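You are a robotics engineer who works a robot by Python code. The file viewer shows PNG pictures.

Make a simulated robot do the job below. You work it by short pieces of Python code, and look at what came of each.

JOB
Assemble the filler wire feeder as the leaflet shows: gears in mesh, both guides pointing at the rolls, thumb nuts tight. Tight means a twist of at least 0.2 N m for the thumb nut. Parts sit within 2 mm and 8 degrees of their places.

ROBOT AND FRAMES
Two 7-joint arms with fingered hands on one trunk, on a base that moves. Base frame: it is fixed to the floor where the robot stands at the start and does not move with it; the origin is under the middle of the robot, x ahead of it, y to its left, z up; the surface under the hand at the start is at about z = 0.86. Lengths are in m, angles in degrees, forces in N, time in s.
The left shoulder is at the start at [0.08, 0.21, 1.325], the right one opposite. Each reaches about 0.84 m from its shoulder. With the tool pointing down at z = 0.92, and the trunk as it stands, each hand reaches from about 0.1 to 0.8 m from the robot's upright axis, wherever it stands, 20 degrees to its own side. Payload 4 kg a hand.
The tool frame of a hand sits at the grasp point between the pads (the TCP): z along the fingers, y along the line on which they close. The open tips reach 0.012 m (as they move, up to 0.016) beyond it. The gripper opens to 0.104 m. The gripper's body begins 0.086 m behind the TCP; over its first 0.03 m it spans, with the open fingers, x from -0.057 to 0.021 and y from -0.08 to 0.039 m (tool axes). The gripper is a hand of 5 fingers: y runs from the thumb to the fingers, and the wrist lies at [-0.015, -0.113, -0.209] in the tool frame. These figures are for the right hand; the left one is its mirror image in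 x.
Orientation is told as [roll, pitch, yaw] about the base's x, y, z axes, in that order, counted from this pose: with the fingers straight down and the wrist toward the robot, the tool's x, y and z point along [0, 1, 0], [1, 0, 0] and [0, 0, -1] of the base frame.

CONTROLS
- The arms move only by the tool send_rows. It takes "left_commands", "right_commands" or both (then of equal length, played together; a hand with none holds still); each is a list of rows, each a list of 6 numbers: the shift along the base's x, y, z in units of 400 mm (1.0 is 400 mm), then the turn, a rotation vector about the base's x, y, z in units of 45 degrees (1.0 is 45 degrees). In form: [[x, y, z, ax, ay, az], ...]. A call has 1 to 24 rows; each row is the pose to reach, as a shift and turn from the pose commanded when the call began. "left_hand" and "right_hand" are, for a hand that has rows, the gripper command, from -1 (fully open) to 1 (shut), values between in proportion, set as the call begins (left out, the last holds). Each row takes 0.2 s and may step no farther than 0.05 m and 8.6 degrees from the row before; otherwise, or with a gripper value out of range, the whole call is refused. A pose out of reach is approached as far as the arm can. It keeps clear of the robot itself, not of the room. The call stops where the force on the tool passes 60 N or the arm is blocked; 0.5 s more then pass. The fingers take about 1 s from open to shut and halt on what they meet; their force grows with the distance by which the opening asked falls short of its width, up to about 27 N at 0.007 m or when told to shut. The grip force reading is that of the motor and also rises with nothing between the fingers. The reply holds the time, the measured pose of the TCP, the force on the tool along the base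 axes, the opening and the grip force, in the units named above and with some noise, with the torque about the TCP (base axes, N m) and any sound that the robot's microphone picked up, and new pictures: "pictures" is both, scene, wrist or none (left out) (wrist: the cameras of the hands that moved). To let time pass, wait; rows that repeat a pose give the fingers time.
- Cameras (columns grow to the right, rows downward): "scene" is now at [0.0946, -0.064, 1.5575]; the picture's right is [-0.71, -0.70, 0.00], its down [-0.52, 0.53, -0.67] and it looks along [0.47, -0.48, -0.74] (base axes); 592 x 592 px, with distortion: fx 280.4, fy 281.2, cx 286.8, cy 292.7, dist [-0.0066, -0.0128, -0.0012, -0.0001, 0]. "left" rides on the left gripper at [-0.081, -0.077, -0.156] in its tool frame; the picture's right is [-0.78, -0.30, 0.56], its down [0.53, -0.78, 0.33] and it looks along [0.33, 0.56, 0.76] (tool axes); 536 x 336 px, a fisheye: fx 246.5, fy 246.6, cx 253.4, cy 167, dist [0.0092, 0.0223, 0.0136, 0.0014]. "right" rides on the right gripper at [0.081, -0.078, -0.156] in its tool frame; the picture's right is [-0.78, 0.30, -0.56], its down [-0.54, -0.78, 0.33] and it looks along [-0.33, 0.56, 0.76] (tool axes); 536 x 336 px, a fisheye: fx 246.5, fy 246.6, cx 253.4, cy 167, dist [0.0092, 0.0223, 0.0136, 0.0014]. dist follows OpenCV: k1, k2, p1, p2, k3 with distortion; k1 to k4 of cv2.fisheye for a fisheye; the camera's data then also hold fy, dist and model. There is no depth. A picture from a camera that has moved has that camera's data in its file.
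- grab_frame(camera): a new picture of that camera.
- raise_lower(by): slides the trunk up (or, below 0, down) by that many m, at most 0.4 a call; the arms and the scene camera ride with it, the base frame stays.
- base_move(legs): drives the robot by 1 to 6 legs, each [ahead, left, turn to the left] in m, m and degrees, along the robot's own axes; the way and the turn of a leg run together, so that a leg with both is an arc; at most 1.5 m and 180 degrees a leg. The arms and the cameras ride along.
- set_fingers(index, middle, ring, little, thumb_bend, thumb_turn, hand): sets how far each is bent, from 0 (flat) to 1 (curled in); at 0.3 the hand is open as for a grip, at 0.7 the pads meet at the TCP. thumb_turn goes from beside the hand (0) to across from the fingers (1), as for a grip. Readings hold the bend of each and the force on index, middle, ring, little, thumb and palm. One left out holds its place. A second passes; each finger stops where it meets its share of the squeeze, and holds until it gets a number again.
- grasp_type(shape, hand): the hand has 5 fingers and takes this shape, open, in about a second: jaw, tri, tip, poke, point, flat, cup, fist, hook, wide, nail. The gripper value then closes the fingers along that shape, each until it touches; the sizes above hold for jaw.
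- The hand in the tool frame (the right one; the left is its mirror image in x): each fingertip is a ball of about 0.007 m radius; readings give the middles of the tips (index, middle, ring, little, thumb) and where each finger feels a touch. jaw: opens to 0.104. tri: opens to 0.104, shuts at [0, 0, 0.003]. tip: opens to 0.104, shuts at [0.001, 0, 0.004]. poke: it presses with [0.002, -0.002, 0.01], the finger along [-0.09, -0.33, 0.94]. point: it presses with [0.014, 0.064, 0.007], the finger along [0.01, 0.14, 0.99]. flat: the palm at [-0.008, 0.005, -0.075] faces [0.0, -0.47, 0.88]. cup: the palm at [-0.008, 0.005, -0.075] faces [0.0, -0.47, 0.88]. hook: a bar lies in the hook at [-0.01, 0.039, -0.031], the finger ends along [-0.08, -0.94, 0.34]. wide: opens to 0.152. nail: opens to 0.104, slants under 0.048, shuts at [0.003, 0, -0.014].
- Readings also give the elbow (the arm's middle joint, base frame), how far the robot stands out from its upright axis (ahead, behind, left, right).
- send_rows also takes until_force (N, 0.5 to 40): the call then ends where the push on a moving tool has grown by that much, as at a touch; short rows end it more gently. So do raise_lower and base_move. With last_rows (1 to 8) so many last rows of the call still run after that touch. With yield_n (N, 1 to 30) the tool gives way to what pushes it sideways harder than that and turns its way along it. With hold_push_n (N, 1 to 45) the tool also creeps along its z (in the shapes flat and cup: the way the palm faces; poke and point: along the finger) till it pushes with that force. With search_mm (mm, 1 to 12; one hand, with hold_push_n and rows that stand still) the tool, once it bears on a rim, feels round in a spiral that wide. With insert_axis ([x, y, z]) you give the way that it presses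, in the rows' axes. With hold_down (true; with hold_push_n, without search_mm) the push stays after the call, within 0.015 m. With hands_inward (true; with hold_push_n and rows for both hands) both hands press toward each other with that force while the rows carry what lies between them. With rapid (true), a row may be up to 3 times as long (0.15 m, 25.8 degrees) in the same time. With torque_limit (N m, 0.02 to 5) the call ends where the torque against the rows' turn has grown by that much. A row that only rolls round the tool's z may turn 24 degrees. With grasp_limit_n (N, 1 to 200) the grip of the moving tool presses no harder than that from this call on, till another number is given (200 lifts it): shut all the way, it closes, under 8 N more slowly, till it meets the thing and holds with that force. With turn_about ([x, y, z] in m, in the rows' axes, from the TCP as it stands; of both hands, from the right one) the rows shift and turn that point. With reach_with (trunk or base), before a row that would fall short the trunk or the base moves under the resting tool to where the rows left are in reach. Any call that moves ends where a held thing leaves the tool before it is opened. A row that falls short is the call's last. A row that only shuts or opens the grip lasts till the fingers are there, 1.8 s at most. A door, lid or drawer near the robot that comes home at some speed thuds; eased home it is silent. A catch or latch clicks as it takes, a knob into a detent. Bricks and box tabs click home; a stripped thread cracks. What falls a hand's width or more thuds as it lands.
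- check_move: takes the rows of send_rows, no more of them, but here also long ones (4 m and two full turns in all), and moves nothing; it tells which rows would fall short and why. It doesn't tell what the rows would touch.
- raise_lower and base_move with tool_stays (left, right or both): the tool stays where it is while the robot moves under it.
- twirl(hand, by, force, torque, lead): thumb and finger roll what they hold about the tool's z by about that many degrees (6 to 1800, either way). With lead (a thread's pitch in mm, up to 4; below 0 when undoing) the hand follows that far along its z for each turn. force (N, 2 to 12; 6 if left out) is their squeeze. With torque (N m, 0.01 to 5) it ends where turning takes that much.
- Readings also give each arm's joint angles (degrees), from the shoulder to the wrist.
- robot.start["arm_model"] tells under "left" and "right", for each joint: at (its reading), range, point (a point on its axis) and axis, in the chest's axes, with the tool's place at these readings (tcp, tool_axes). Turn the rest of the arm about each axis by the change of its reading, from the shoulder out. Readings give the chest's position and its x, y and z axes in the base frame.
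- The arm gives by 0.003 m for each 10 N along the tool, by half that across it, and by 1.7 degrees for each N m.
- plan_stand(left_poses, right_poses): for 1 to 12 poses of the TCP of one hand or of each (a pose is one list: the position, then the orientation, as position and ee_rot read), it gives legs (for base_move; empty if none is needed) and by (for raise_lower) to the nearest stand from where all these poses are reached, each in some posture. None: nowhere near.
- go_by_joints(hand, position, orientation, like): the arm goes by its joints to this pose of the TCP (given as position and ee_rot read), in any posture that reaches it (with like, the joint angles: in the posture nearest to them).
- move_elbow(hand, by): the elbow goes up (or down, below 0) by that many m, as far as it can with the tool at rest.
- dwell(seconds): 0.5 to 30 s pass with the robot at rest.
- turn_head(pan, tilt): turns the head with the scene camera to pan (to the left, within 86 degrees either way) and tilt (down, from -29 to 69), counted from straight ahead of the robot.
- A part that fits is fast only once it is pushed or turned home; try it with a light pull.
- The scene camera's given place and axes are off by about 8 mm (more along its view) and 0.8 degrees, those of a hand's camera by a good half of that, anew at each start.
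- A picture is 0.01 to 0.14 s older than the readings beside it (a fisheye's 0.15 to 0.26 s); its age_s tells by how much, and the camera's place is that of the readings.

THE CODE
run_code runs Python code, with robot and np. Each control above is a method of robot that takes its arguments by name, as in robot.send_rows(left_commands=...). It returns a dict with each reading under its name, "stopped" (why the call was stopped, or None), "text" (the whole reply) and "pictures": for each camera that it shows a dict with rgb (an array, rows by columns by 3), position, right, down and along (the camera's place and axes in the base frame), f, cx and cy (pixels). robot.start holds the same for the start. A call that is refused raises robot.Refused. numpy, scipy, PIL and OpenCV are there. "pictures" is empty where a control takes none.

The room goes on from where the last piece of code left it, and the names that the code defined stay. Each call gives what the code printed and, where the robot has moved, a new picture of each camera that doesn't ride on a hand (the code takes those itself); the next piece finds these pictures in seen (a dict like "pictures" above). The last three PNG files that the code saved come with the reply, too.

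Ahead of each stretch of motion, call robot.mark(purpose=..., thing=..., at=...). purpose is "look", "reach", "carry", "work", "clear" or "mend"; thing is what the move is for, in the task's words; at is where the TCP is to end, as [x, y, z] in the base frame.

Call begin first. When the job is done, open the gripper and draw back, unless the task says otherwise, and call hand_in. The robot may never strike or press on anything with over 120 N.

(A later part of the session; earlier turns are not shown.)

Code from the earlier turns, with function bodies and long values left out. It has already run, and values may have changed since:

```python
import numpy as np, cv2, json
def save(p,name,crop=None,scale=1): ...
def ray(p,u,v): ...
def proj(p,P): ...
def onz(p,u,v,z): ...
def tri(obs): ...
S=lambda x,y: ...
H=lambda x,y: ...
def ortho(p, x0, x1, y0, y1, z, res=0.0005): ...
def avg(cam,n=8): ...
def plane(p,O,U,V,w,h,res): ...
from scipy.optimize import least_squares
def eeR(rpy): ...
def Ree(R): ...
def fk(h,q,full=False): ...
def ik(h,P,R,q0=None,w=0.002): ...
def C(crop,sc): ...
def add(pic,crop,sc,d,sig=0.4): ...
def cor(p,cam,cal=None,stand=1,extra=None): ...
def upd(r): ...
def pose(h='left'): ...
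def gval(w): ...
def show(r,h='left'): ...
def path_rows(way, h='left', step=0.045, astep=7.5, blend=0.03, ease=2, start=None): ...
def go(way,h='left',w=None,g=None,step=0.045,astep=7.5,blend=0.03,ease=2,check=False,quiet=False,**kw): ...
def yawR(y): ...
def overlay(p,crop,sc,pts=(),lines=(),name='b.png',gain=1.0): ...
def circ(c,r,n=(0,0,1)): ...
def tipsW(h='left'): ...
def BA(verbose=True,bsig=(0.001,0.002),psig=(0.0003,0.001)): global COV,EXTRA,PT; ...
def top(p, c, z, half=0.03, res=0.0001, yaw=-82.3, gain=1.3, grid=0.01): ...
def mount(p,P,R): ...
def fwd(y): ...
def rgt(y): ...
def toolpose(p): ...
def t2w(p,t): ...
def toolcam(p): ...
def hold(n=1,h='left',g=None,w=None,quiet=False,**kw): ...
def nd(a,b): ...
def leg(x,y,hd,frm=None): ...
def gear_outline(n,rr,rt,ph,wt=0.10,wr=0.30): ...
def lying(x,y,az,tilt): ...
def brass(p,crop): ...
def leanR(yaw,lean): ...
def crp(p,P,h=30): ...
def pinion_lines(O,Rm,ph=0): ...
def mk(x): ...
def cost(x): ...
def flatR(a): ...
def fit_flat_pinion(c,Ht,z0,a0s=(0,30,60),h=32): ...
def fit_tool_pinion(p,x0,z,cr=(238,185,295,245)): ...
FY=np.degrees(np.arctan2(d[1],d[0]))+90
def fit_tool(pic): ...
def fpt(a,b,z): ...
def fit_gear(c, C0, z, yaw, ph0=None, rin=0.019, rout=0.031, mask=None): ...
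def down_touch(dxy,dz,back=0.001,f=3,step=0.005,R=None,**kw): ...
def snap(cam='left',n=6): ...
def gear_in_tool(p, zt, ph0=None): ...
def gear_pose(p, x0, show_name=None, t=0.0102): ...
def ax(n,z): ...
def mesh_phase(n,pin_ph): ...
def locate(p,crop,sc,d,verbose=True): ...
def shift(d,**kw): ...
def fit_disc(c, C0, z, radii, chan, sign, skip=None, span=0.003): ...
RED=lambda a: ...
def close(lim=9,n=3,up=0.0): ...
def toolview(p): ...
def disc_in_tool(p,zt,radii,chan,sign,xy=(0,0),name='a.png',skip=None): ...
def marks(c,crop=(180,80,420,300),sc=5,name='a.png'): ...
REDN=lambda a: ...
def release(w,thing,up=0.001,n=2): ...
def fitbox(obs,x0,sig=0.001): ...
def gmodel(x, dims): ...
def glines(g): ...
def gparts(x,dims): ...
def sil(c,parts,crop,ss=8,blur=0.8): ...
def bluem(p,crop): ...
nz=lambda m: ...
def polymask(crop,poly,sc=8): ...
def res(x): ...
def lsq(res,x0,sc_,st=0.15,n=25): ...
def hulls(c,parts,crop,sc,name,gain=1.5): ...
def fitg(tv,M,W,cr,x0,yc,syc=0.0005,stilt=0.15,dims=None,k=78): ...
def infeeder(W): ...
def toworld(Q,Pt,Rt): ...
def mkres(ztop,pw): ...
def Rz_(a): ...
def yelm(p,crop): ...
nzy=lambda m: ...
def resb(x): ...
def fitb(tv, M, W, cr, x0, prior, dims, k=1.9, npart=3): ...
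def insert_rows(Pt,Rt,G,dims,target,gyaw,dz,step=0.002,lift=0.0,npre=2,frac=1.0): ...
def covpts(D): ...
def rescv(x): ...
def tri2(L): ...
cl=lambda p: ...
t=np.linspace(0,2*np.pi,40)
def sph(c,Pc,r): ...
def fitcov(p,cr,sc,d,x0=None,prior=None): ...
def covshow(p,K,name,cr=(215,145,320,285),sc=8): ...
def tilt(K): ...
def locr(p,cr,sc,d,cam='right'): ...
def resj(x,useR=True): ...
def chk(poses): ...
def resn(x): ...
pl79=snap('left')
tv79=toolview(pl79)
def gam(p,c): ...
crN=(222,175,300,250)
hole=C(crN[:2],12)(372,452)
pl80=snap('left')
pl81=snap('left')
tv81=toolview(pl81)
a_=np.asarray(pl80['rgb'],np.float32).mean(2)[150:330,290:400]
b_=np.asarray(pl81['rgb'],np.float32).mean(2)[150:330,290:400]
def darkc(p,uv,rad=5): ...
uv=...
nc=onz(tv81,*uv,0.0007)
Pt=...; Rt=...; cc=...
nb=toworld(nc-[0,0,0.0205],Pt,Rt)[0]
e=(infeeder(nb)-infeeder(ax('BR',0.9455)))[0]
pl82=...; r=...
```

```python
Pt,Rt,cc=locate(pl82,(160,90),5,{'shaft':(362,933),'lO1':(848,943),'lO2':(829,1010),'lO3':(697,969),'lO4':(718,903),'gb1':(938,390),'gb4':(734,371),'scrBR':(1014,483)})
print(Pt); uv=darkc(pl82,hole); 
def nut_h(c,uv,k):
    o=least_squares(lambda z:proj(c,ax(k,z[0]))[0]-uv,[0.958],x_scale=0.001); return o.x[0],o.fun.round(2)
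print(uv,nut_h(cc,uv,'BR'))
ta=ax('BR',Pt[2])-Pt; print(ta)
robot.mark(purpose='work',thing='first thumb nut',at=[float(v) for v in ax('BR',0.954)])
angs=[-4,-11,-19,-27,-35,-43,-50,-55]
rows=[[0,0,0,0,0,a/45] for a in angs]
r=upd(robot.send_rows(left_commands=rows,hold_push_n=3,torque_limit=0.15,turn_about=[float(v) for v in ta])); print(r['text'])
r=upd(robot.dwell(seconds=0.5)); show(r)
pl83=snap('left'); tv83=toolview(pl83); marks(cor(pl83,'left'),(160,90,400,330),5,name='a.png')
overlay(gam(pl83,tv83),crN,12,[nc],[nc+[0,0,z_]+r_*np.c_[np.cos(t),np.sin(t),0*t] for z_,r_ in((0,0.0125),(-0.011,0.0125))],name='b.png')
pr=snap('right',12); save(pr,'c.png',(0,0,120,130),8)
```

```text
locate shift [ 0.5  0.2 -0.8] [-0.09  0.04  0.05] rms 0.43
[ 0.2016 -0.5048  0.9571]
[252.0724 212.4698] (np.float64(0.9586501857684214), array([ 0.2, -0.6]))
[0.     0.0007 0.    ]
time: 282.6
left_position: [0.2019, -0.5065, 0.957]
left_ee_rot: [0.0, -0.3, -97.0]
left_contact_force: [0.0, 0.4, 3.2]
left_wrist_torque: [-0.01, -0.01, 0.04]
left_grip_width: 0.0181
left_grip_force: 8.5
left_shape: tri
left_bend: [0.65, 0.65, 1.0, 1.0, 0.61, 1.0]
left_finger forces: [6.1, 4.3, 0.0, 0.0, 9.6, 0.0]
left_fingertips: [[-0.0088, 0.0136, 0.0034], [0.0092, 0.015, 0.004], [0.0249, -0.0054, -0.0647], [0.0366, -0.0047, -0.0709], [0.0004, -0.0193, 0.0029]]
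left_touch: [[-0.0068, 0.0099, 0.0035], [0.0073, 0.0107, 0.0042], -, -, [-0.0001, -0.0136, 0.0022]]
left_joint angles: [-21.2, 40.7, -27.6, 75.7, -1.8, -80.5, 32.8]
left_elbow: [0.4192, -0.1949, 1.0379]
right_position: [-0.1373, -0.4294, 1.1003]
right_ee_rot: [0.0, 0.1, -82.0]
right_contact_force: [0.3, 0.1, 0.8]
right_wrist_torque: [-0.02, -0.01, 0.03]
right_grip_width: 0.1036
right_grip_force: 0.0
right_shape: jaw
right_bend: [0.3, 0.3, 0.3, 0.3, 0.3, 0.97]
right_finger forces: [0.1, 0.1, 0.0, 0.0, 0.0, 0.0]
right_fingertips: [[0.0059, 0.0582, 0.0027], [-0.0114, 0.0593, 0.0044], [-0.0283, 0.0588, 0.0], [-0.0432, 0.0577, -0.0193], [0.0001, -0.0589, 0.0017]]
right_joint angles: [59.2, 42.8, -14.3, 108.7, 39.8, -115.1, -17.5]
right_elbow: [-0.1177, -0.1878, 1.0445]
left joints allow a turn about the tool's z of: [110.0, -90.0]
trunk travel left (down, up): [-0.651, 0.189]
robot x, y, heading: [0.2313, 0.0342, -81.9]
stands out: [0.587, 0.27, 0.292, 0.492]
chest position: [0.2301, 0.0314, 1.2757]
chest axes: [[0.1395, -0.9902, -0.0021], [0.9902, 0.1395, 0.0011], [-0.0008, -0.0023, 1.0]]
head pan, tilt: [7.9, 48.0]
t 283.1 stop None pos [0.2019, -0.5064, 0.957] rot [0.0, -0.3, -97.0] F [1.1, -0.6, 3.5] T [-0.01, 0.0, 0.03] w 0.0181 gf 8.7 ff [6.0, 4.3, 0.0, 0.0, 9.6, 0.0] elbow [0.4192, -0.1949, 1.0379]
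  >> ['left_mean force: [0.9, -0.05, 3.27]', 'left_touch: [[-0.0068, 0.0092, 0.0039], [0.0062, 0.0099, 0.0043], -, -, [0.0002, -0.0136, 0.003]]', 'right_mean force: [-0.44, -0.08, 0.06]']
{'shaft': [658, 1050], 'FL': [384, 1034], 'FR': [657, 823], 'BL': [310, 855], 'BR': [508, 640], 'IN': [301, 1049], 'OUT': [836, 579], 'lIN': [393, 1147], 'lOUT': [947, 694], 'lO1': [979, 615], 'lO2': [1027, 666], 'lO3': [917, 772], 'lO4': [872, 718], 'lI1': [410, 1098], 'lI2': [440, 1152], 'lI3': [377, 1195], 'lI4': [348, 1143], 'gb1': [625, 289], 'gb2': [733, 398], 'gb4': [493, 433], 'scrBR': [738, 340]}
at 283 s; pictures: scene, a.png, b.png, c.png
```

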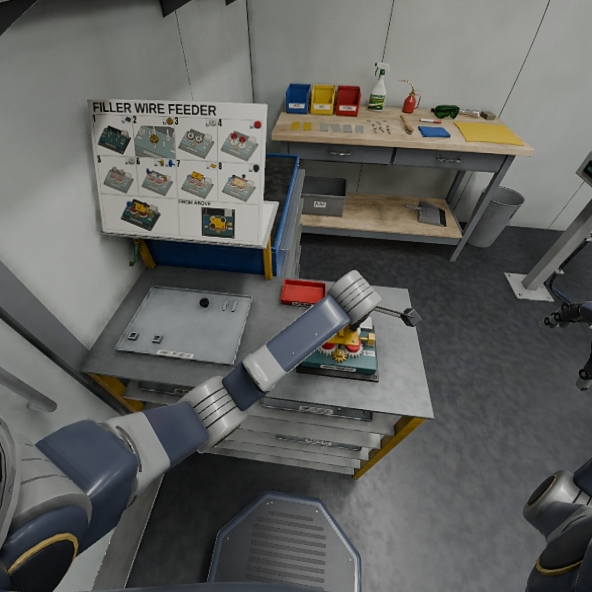

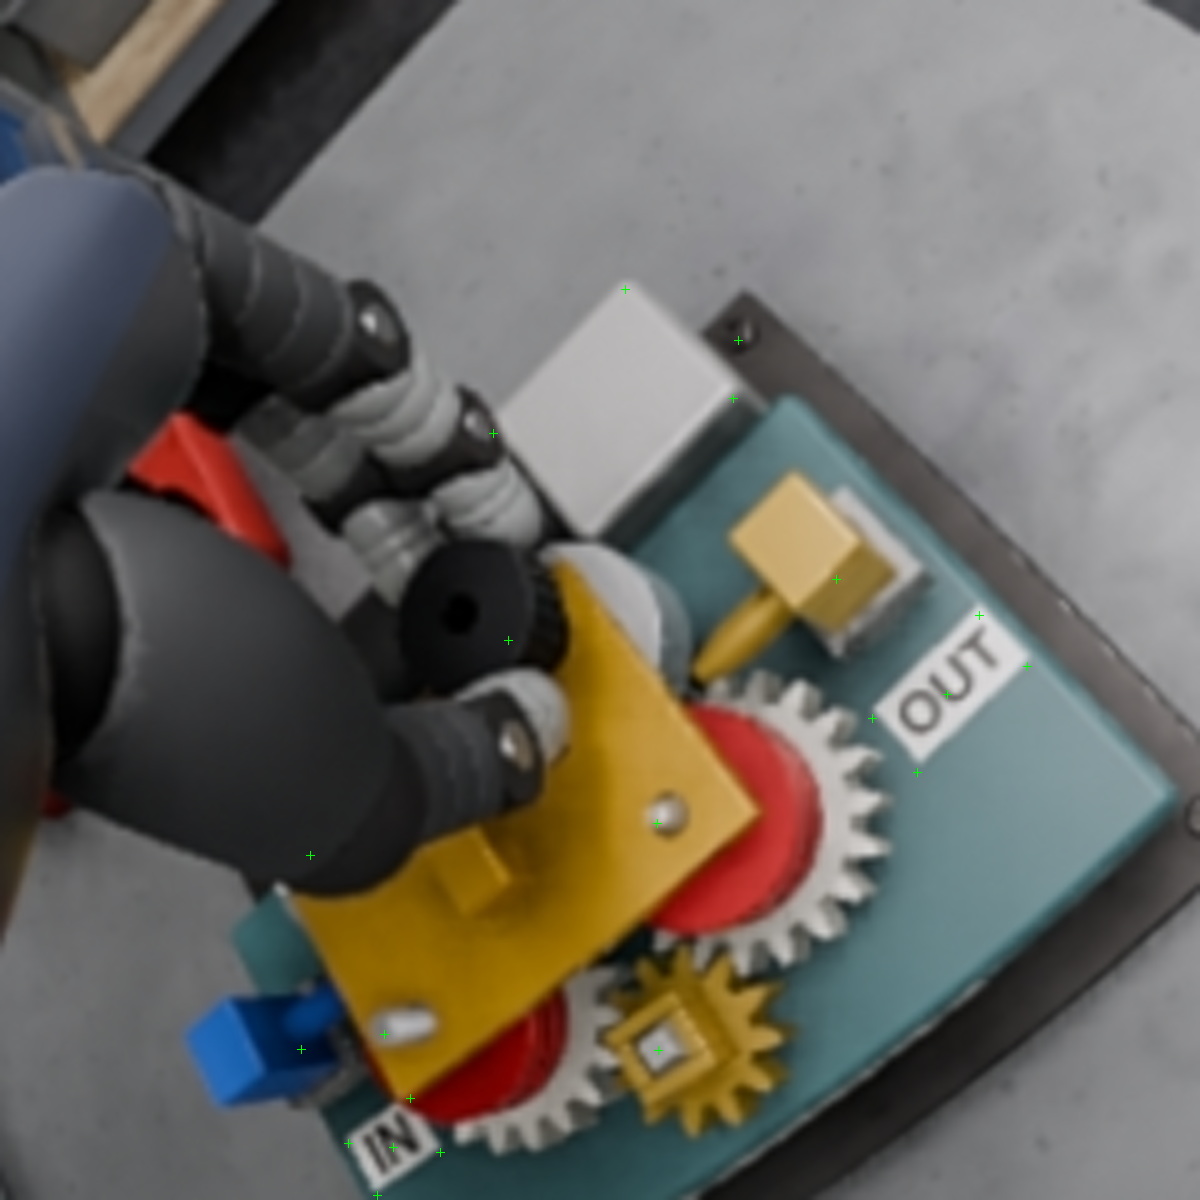

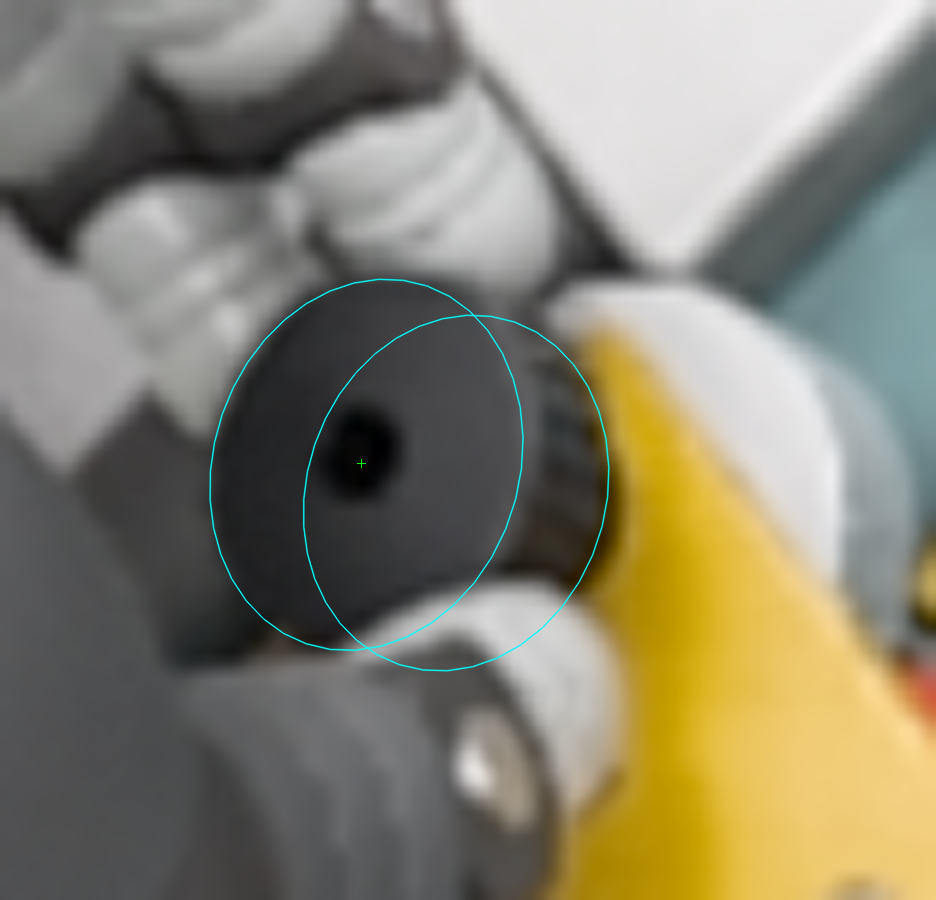

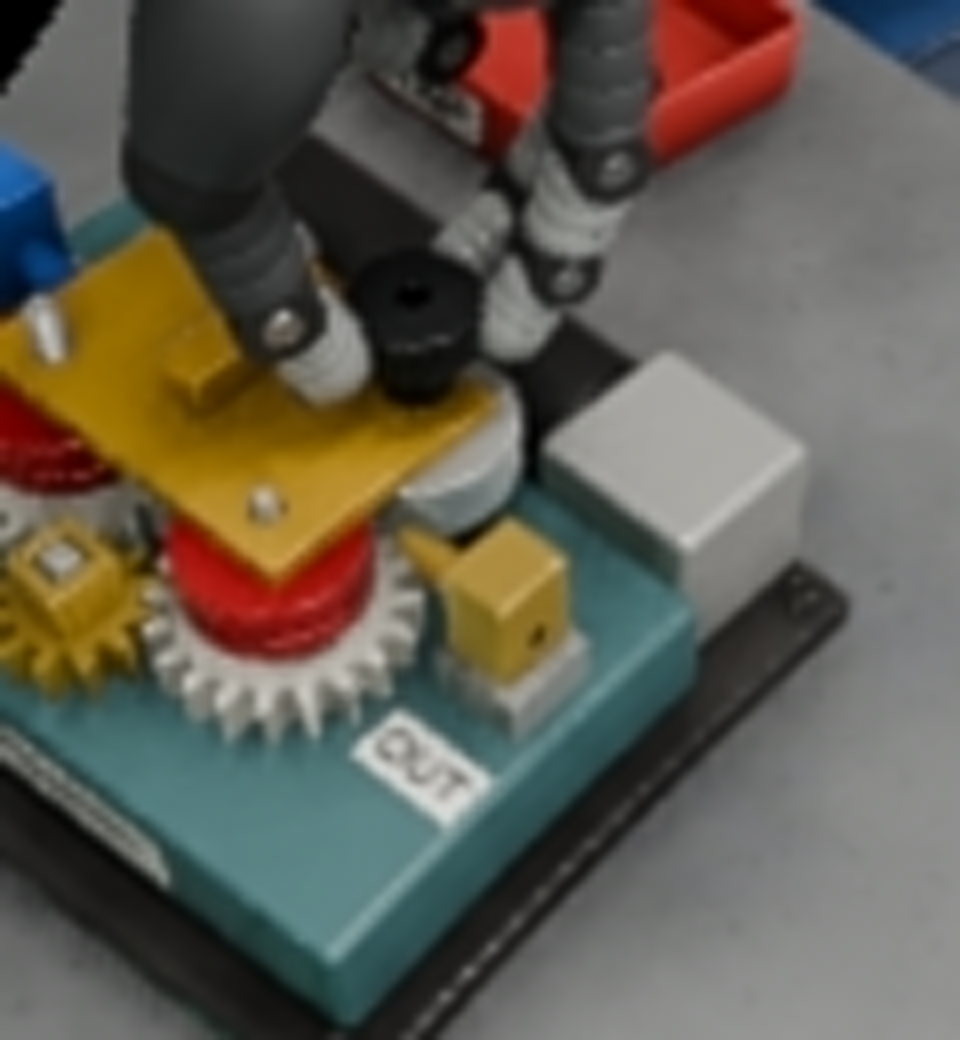

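```python
Pt,Rt,cc=locate(pl83,(160,90),5,{'shaft':(659,1047),'lO1':(982,606),'lO2':(1031,657),'lO3':(920,763),'lO4':(876,710),'gb1':(628,281),'gb2':(737,390),'scrBR':(738,333),'FR':(661,814),'FL':(388,1027)})
print(Pt,nut_h(cc,darkc(pl83,hole),'BR'))
robot.mark(purpose='reach',thing='first thumb nut',at=[float(v) for v in ax('BR',0.957)])
rows=[[0,0,z_/0.4,0,0,0] for z_ in (0.0005,0.002,0.010,0.019,0.023)]
r=upd(robot.send_rows(left_commands=rows,left_hand=gval(0.040))); show(r)
r=upd(robot.grasp_type(shape='tip',hand='left')); show(r); print(r['left_fingertips'])
pl84=snap('left'); marks(cor(pl84,'left'),(160,90,400,330),5,name='a.png')
pr=snap('right',12); save(pr,'c.png',(0,0,120,130),8)
```

```text
locate shift [ 1.4  0.6 -0.7] [ 0.01  0.01 -0.02] rms 0.27
[ 0.2009 -0.5053  0.9568] (np.float64(0.9608814183346804), array([ 0.06, -0.18]))
t 285.2 stop None pos [0.2008, -0.5063, 0.9788] rot [0.0, -0.2, -96.9] F [-0.3, -0.2, 0.2] T [-0.01, 0.01, 0.0] w 0.0407 gf 0.0 ff [0.1, 0.0, 0.0, 0.0, 0.0, 0.0] elbow [0.4179, -0.2029, 1.0395]
  >> ["left joints allow a turn about the tool's z of: [120.0, -90.0]"]
t 286.1 stop None pos [0.201, -0.5064, 0.9786] rot [0.0, -0.2, -96.9] F [-0.7, -0.5, 0.2] T [0.01, 0.02, 0.01] w 0.0964 gf 0.2 ff [0.0, 0.1, 0.0, 0.0, 0.0, 0.1] elbow [0.4179, -0.2029, 1.0395]
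[[-0.0012, 0.0568, 0.0034], [0.0093, -0.0042, -0.0449], [0.0248, -0.0069, -0.0547], [0.0368, -0.0077, -0.0619], [0.0, -0.0588, 0.0022]]
{'shaft': [708, 1023], 'FL': [455, 1011], 'FR': [710, 813], 'BL': [380, 847], 'BR': [571, 646], 'IN': [364, 1030], 'OUT': [870, 588], 'lIN': [450, 1122], 'lOUT': [971, 694], 'lO1': [1000, 622], 'lO2': [1044, 668], 'lO3': [943, 765], 'lO4': [902, 716], 'lI1': [467, 1075], 'lI2': [496, 1125], 'lI3': [434, 1167], 'lI4': [406, 1119], 'gb1': [670, 315], 'gb2': [773, 419], 'gb4': [544, 449], 'scrBR': [772, 360]}
at 290 s; pictures: scene, a.png, c.png
```

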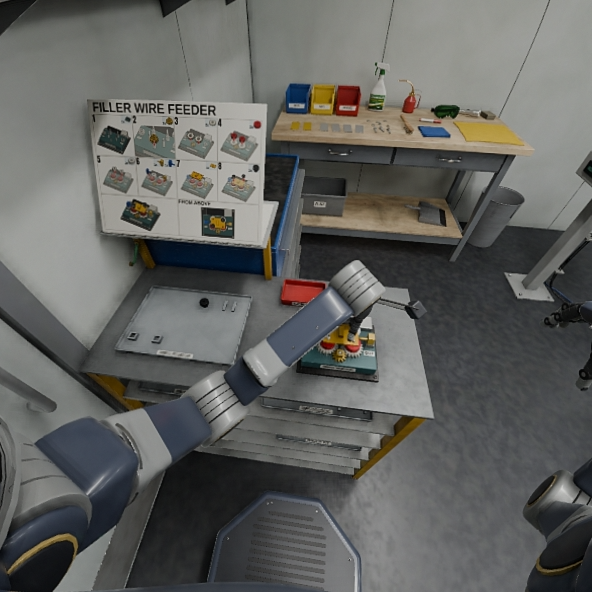

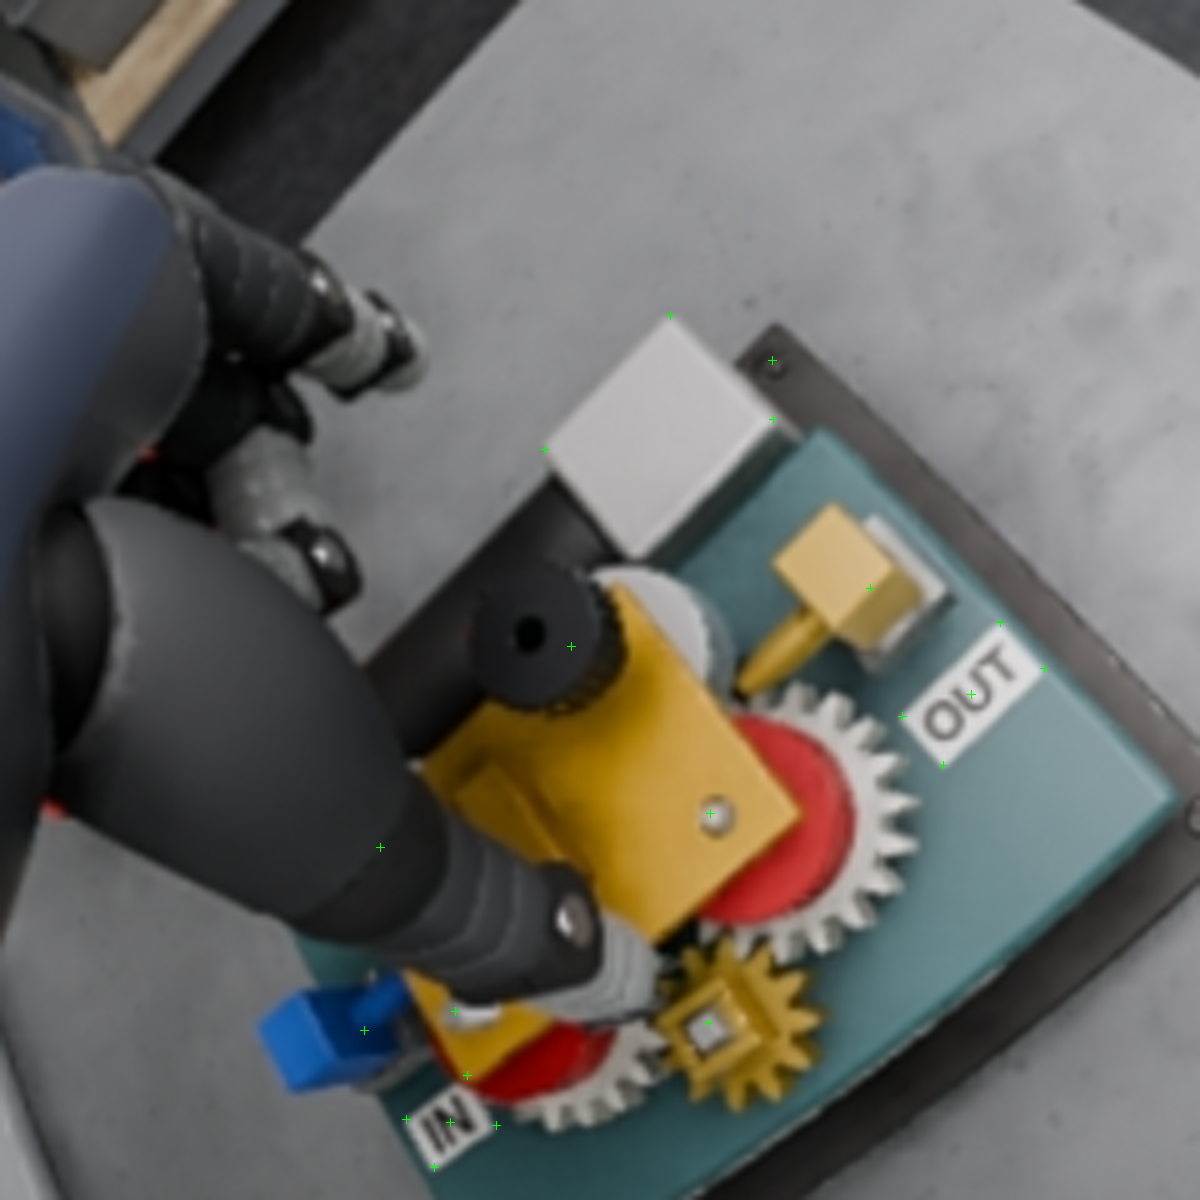

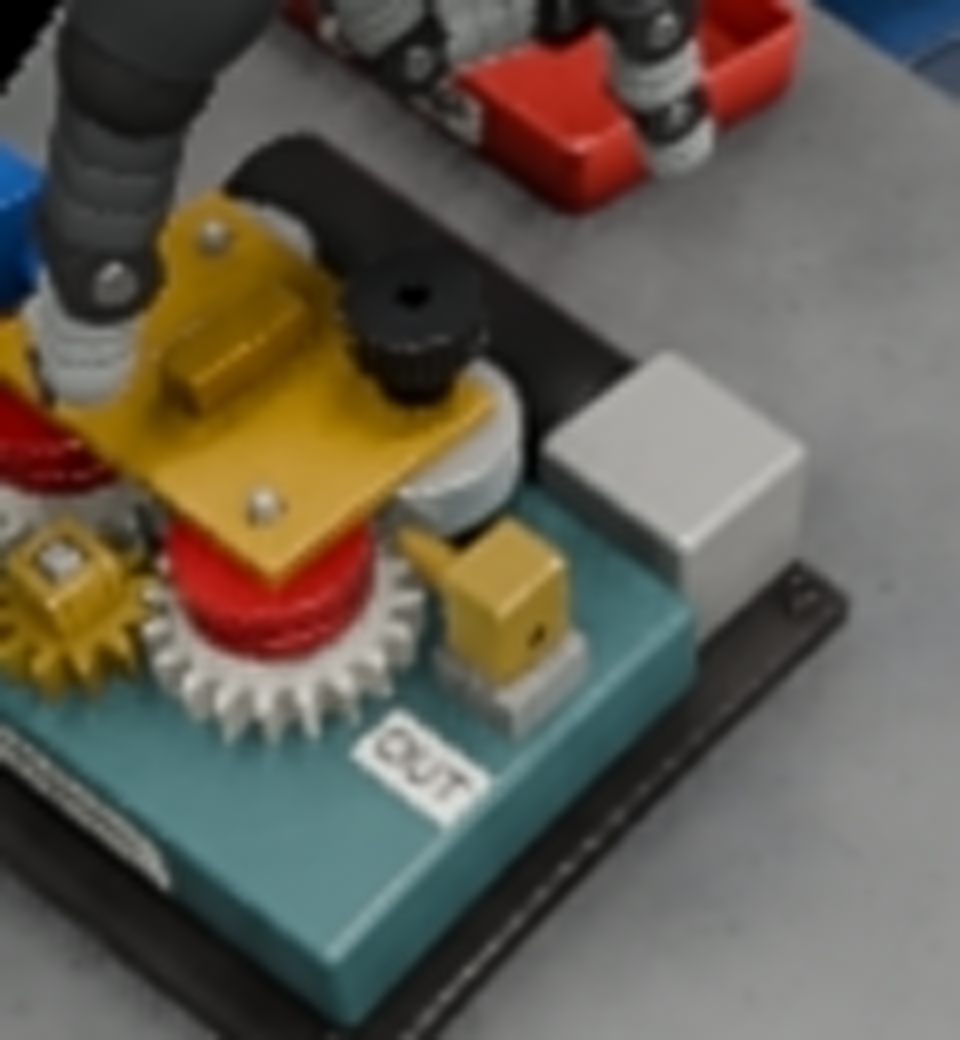

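```python
Pt,Rt,cc=locate(pl84,(160,90),5,{'shaft':(708,1029),'lO1':(1001,623),'lO2':(1045,669),'lO3':(944,767),'lO4':(902,718),'gb1':(671,315),'gb2':(775,420),'gb4':(546,450),'scrBR':(771,365),'FR':(711,814)})
zt=nut_h(cc,darkc(pl84,C((160,90),5)(530,634),4),'BR'); print(Pt,zt)
MR={'shaft':(58,560),'lO4':(399,710),'lO3':(353,752),'lO2':(446,827),'lO1':(492,783),'scrBR':(802,594),'gb1':(806,455),'gb2':(684,541),'gb3':(543,447),'gb4':(671,350)}
crR=locr(pr,(0,0),8,MR); uvr=darkc(pr,C((0,0),8)(412,296),2.2); zr=nut_h(crR,uvr,'BR'); print(uvr,zr)
ztop=0.5*(zt[0]+zr[0])
yw=Ree(Rt)[2]
tg=ax('BR',ztop-0.0012)+0.0005*fwd(yw)-0.0007*rgt(yw); d=tg-Pt; print(d)
rows=[[float(v) for v in np.r_[d*f_/0.4,0,0,0]] for f_ in (0.15,0.45,0.8,1,1)]
r=upd(robot.send_rows(left_commands=rows,left_hand=gval(0.036),until_force=3)); show(r); print(r['left_fingertips'])
pl85=snap('left'); tv85=toolview(pl85)
overlay(gam(pl85,tv85),crN,12,[np.array([-0.0005,-0.0007,0.0012])],name='b.png')
```

```text
locate shift [ 0.  -0.4 -0.3] [-0.06  0.05 -0.01] rms 0.27
[ 0.201  -0.5044  0.9779] (np.float64(0.9595474082728386), array([ 0.1 , -0.29]))
locr [ 1.9 -0.5 -2.3] [0.09 0.14 0.14] [[0.7, -0.1], [-0.3, -0.1], [-0.5, 0.1], [0.2, 0.0], [0.0, -0.1], [0.4, 0.3], [-0.1, -0.7], [0.3, 0.8], [-0.2, -0.4], [-0.7, 0.2]]
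[51.0911 36.2858] (np.float64(0.9593203743571259), array([ 0.16, -0.01]))
[ 0.0013 -0.0002 -0.0197]
t 293.2 stop None pos [0.2018, -0.5065, 0.9589] rot [0.0, -0.2, -96.9] F [-0.7, -0.8, 0.7] T [0.0, -0.03, 0.01] w 0.0368 gf 0.0 ff [0.0, 0.1, 0.1, 0.0, 0.0, 0.0] elbow [0.4155, -0.1946, 1.0382]
  >> ["left joints allow a turn about the tool's z of: [110.0, -90.0]"]
[[-0.0008, 0.0237, 0.0033], [0.0089, -0.0041, -0.0482], [0.0253, -0.0078, -0.0569], [0.0368, -0.0077, -0.0619], [0.0, -0.0253, 0.0026]]
at 293 s; pictures: scene, b.png
```

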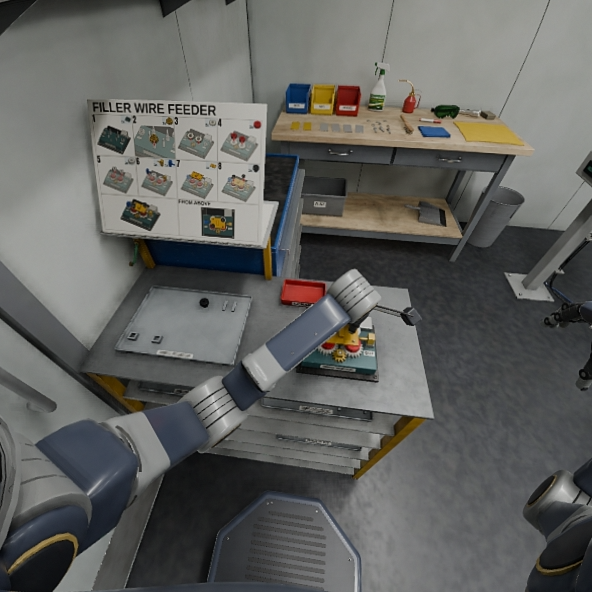

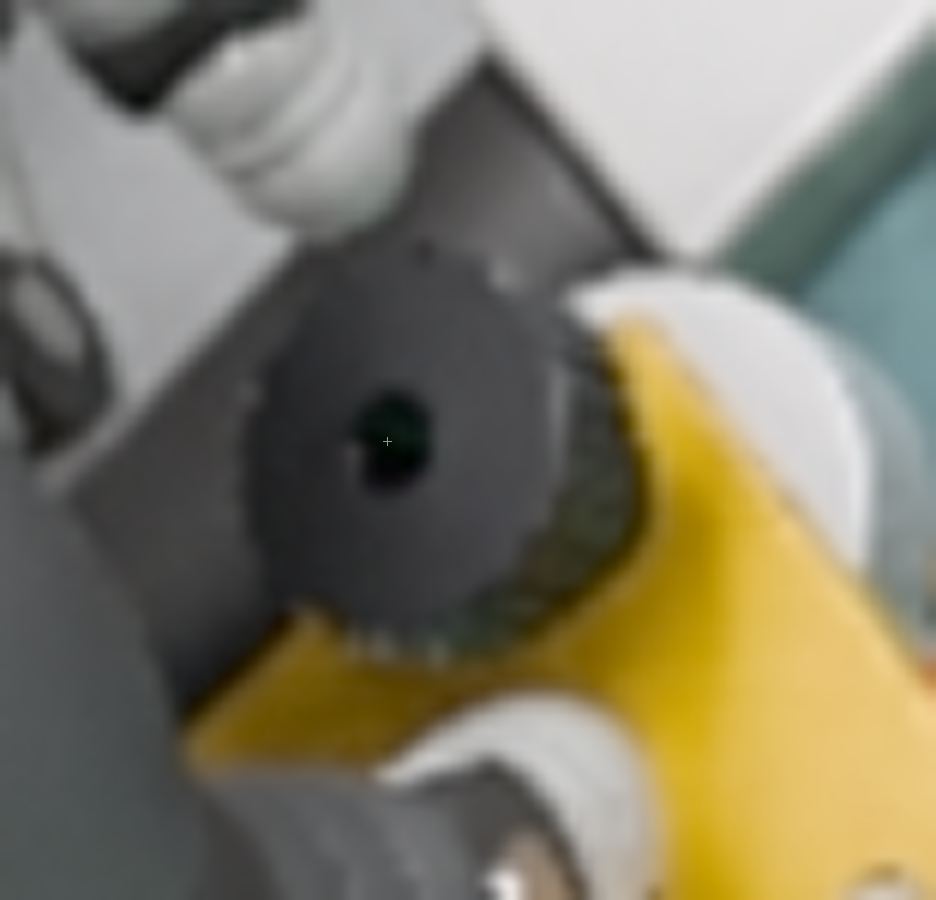

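```python
robot.mark(purpose='work',thing='first thumb nut',at=[float(v) for v in ax('BR',0.954)])
hold(1,grasp_limit_n=200,quiet=True)
r=upd(robot.twirl(hand='left',by=720,lead=1.0,torque=0.3)); show(r)
print([l for l in r['text'].split('\n') if not l.startswith(('right_','chest','left_bend','trunk','stands','robot x','head'))])
pl86=snap('left'); tv86=toolview(pl86)
overlay(gam(pl86,tv86),crN,12,[np.array([-0.0005,-0.0007,0.0012])],name='b.png')
pr=snap('right',12); save(pr,'c.png',(0,0,120,130),8)
crR=locr(pr,(0,0),8,MR); uvr=darkc(pr,uvr+[0,0.7],2.2); print(uvr,nut_h(crR,uvr,'BR'))
```

```text
t 336.1 stop None pos [0.202, -0.5059, 0.9564] rot [0.0, -0.2, -96.9] F [0.7, -0.7, 0.9] T [-0.03, 0.03, 0.01] w 0.0323 gf 0.1 ff [0.0, 0.0, 0.0, 0.1, 0.0, 0.0] elbow [0.4169, -0.1935, 1.037]
  >> ['left_mean force: [-0.09, -0.36, -0.11]', 'right_mean force: [-0.02, 0.07, 0.08]', 'fingers rolled: 718.0', 'strokes: 20']
['time: 336.1', 'left_position: [0.202, -0.5059, 0.9564]', 'left_ee_rot: [0.0, -0.2, -96.9]', 'left_contact_force: [0.7, -0.7, 0.9]', 'left_mean force: [-0.09, -0.36, -0.11]', 'left_wrist_torque: [-0.03, 0.03, 0.01]', 'left_grip_width: 0.0323', 'left_grip_force: 0.1', 'left_shape: tip', 'left_finger forces: [0.0, 0.0, 0.0, 0.1, 0.0, 0.0]', 'left_fingertips: [[-0.0012, 0.0215, 0.0037], [0.0079, -0.003, -0.0506], [0.0254, -0.0073, -0.0582], [0.0366, -0.0079, -0.0656], [0.0008, -0.024, 0.0024]]', 'left_joint angles: [-21.2, 40.6, -27.3, 76.0, -1.8, -80.8, 32.6]', 'left_elbow: [0.4169, -0.1935, 1.037]', 'fingers rolled: 718.0', 'strokes: 20']
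locr [ 1.9 -0.6 -2.3] [0.09 0.14 0.13] [[0.7, -0.1], [-0.3, -0.1], [-0.5, 0.1], [0.2, 0.0], [0.0, -0.1], [0.4, 0.3], [-0.1, -0.7], [0.3, 0.8], [-0.2, -0.4], [-0.7, 0.2]]
[51.1994 37.9086] (np.float64(0.9560955797172744), array([ 0.17, -0.01]))
at 336 s; pictures: scene, b.png, c.png
```

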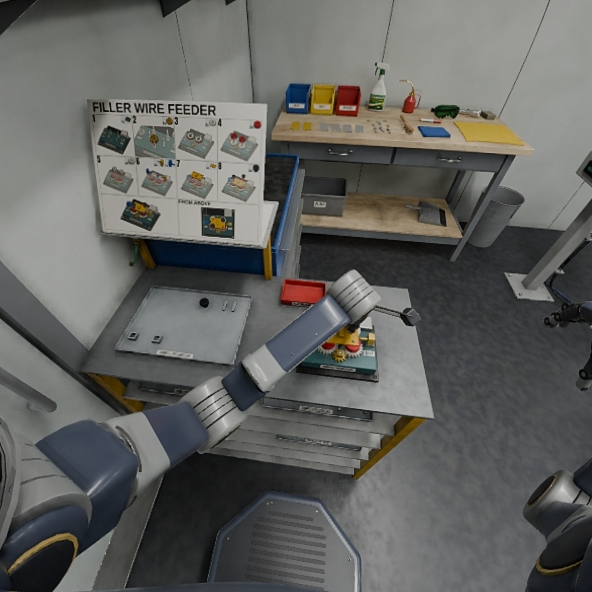

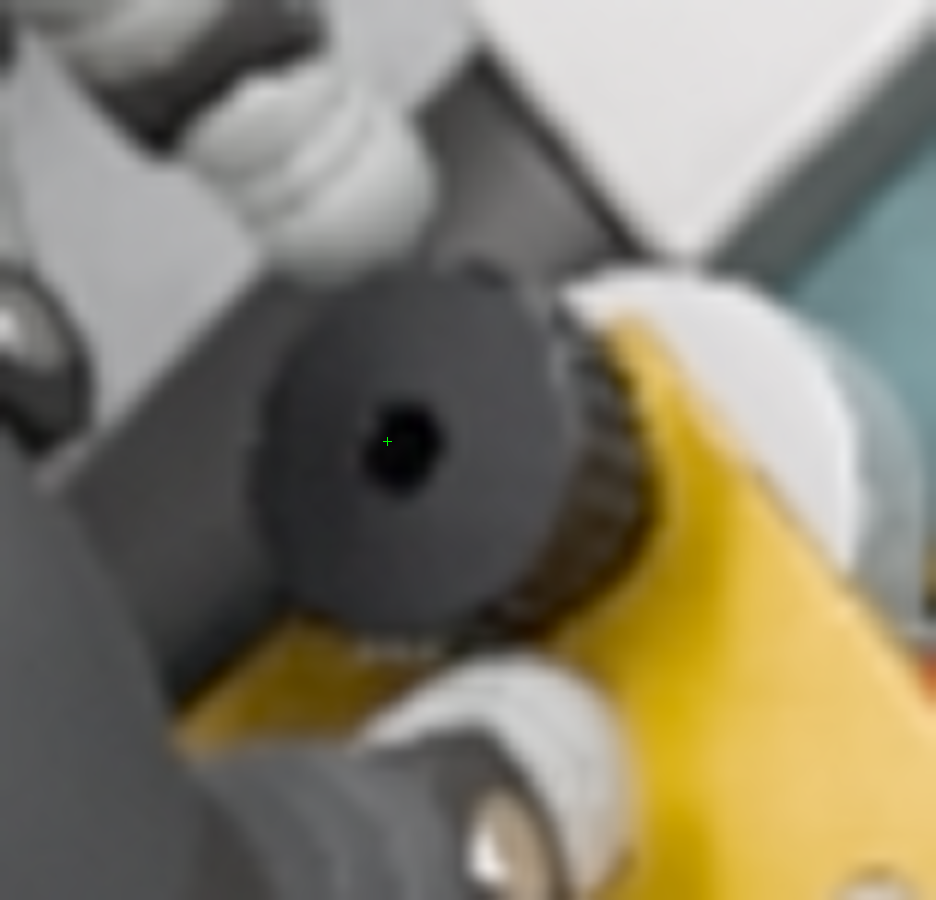

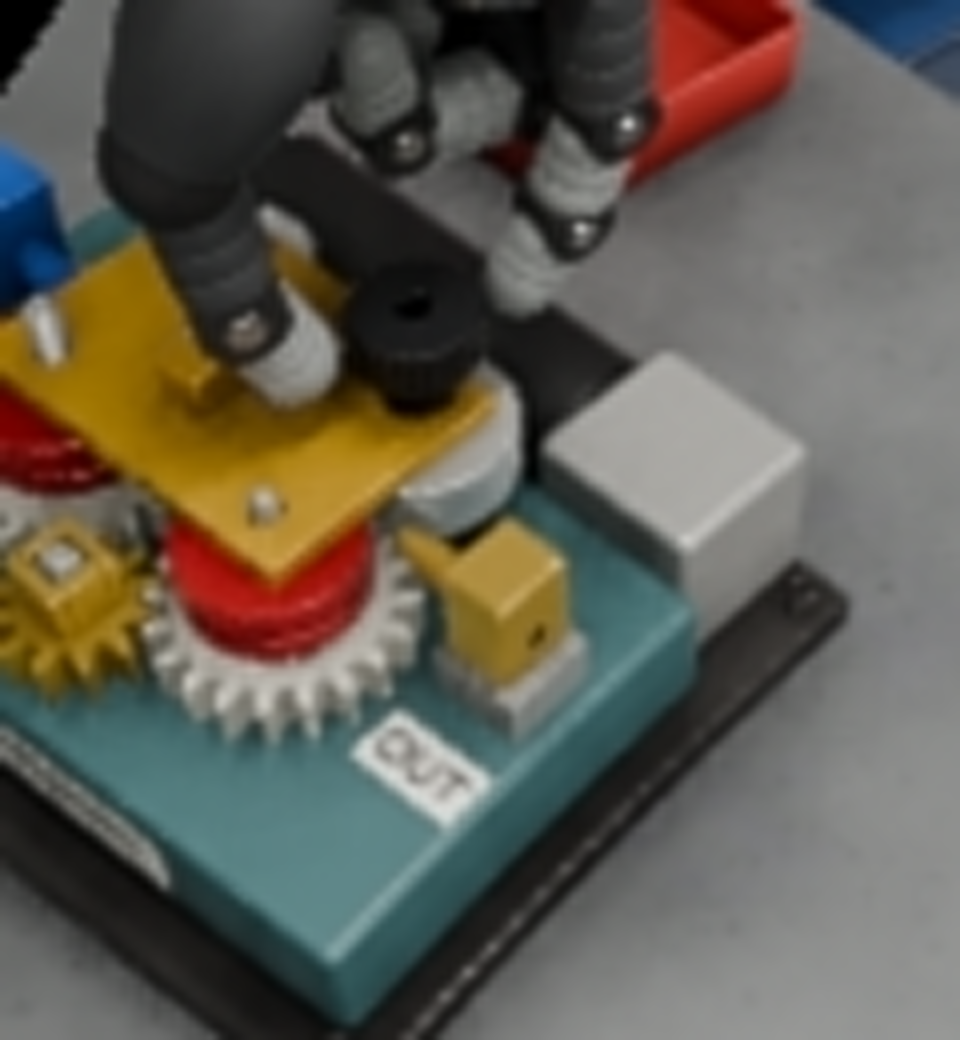

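```python
def rep(r): print([l for l in r['text'].split('\n') if not l.startswith(('right_','chest','left_bend','trunk','stands','robot x','head','left_joint','left_elbow','left_shape'))])
r=upd(robot.twirl(hand='left',by=720,lead=2.5,torque=0.3)); rep(r)
pl87=snap('left'); tv87=toolview(pl87)
overlay(gam(pl87,tv87),crN,12,[np.array([-0.0005,-0.0007,0.0012])],name='b.png')
pr=snap('right',12); save(pr,'c.png',(0,0,120,130),8)
crR=locr(pr,(0,0),8,MR); uvr=darkc(pr,uvr+[0,0.7],2.2); print(uvr,nut_h(crR,uvr,'BR'))
```

```text
['time: 419.1', 'left_position: [0.2042, -0.4979, 0.9552]', 'left_ee_rot: [0.5, 0.6, -147.8]', 'left_contact_force: [1.1, 0.1, -1.3]', 'left_mean force: [0.38, 0.19, -0.87]', 'left_wrist_torque: [0.02, -0.05, -0.08]', 'left_grip_width: 0.0391', 'left_grip_force: 9.2', 'left_finger forces: [7.5, 0.1, 0.1, 0.0, 8.3, 0.0]', 'left_fingertips: [[0.0004, 0.0225, 0.0041], [0.0087, -0.0032, -0.0583], [0.0253, -0.0041, -0.0662], [0.0377, -0.0057, -0.0699], [0.0027, -0.0324, 0.0033]]', 'left_touch: [[0.0018, 0.018, 0.0039], -, -, -, [-0.002, -0.0372, 0.0121]]', 'fingers rolled: 650.0', 'strokes: 15', 'stopped: the grip shut on nothing']
locr [ 1.9 -0.5 -2.1] [0.08 0.14 0.13] [[0.7, -0.1], [-0.3, -0.1], [-0.5, 0.1], [0.2, 0.0], [0.0, -0.1], [0.4, 0.3], [-0.1, -0.8], [0.3, 0.8], [-0.2, -0.4], [-0.7, 0.2]]
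[51.2055 38.5645] (np.float64(0.9547775835235935), array([ 0.21, -0.01]))
at 424 s; pictures: scene, b.png, c.png
```

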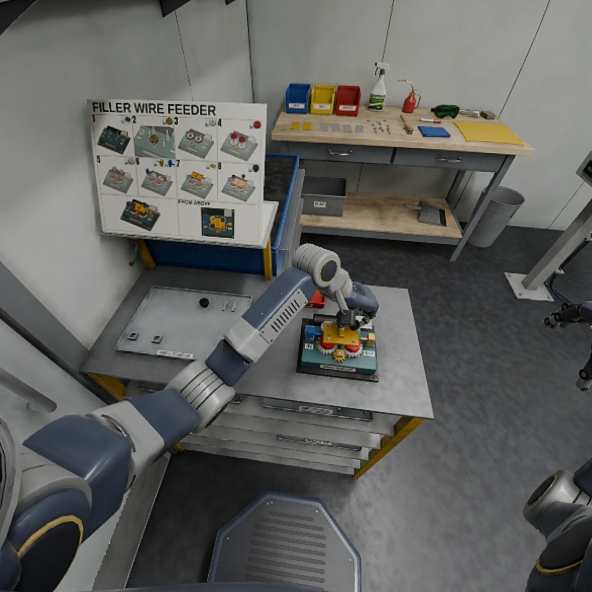

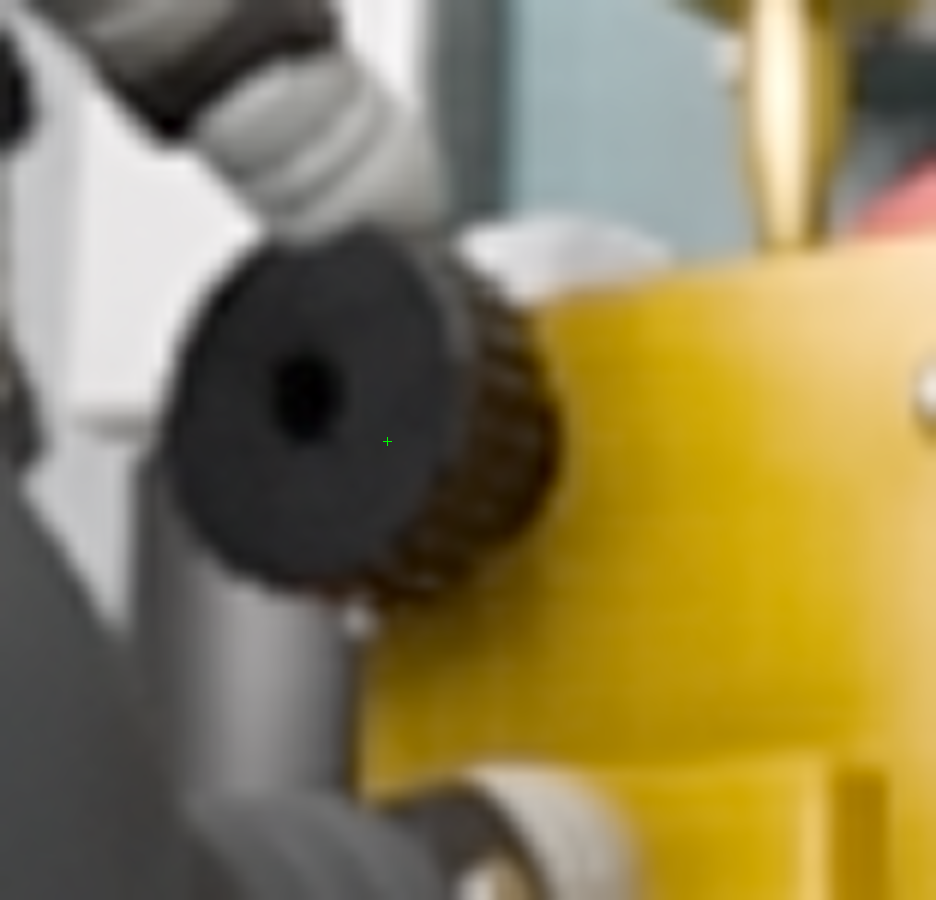

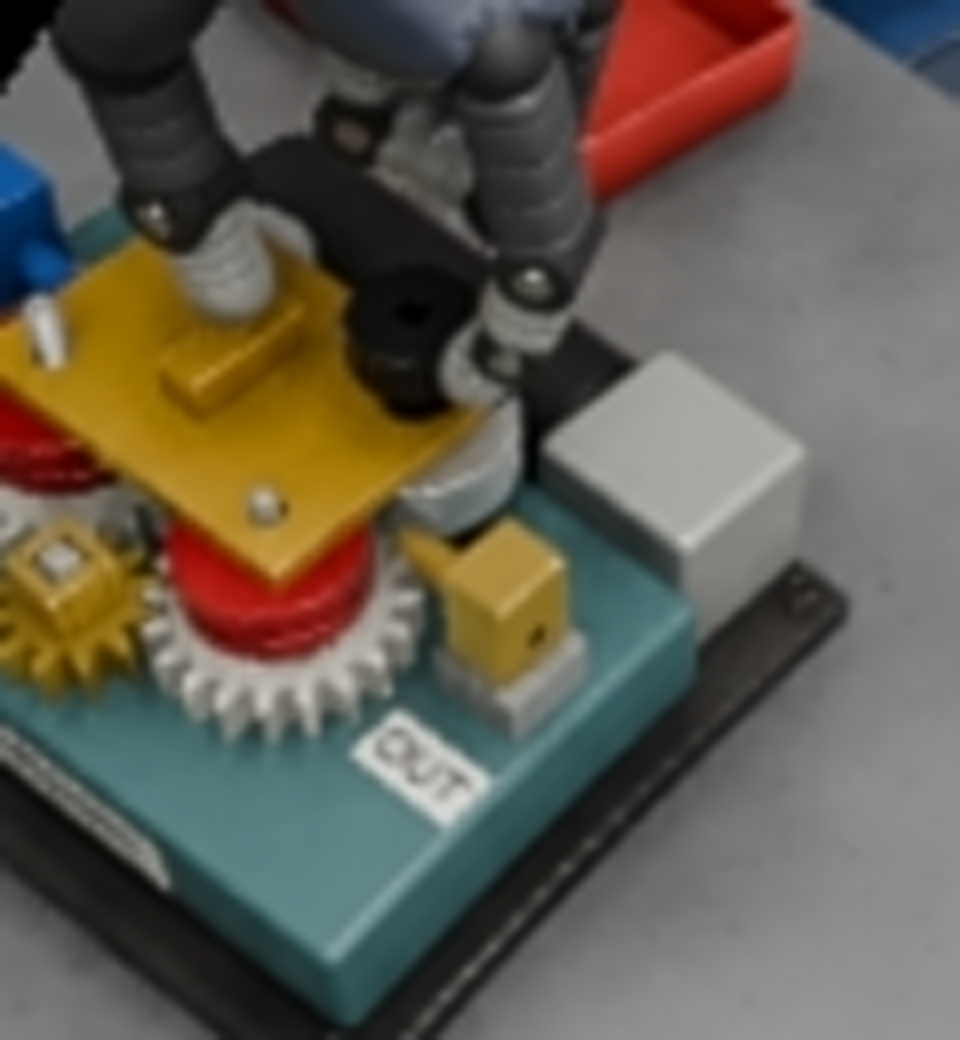

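```python
P,R=pose()
robot.mark(purpose='mend',thing='first thumb nut',at=[float(v) for v in ax('BR',0.9535)])
r=hold(1,w=0.052,quiet=True); print(r['left_finger forces'])
P,R=pose(); yw=FY+35
way=[(P+[0,0,0.016],None),(ax('BR',0.979),yawR(FY-50)),(ax('BR',0.978),yawR(yw))]
r=go(way,step=0.012,astep=8.3,blend=0.006,ease=1)
r=upd(robot.grasp_type(shape='tri',hand='left')); show(r); print(r['left_fingertips'])
pl88=snap('left'); marks(cor(pl88,'left'),(160,90,400,330),5,name='a.png')
pr=snap('right',12); save(pr,'c.png',(0,0,120,130),8)
```

```text
[0.1, 0.0, 0.0, 0.1, 0.2, 0.1]
t 429.3 stop None pos [0.2019, -0.5034, 0.9792] rot [0.2, -0.2, -47.3] F [-0.3, 0.6, 0.9] T [0.0, 0.02, 0.03] w 0.0523 gf 0.2 ff [0.0, 0.0, 0.0, 0.0, 0.0, 0.0] elbow [0.3442, -0.2185, 1.0804]
  >> ["left joints allow a turn about the tool's z of: [170.0, -40.0]"]
t 430.2 stop None pos [0.2017, -0.5044, 0.9773] rot [0.3, -0.3, -47.4] F [-0.1, 0.1, 0.5] T [0.04, 0.01, 0.01] w 0.1009 gf 0.0 ff [0.0, 0.0, 0.1, 0.1, 0.0, 0.0] elbow [0.3455, -0.218, 1.0801]
[[-0.0088, 0.0576, 0.0027], [0.0102, 0.0529, 0.0042], [0.0246, -0.007, -0.0562], [0.0356, -0.009, -0.0626], [0.0003, -0.0592, 0.0026]]
{'shaft': [451, 944], 'FL': [295, 787], 'FR': [554, 853], 'BL': [351, 612], 'BR': [577, 639], 'IN': [271, 685], 'OUT': [844, 795], 'lIN': [282, 790], 'lOUT': [838, 927], 'lO1': [910, 908], 'lO2': [897, 972], 'lO3': [769, 948], 'lO4': [782, 884], 'lI1': [316, 773], 'lI2': [305, 824], 'lI3': [249, 806], 'lI4': [259, 757], 'gb1': [942, 396], 'gb2': [923, 581], 'gb4': [750, 397], 'scrBR': [1017, 472], 'scrFR': [908, 1149]}
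at 430 s; pictures: scene, a.png, c.png
```

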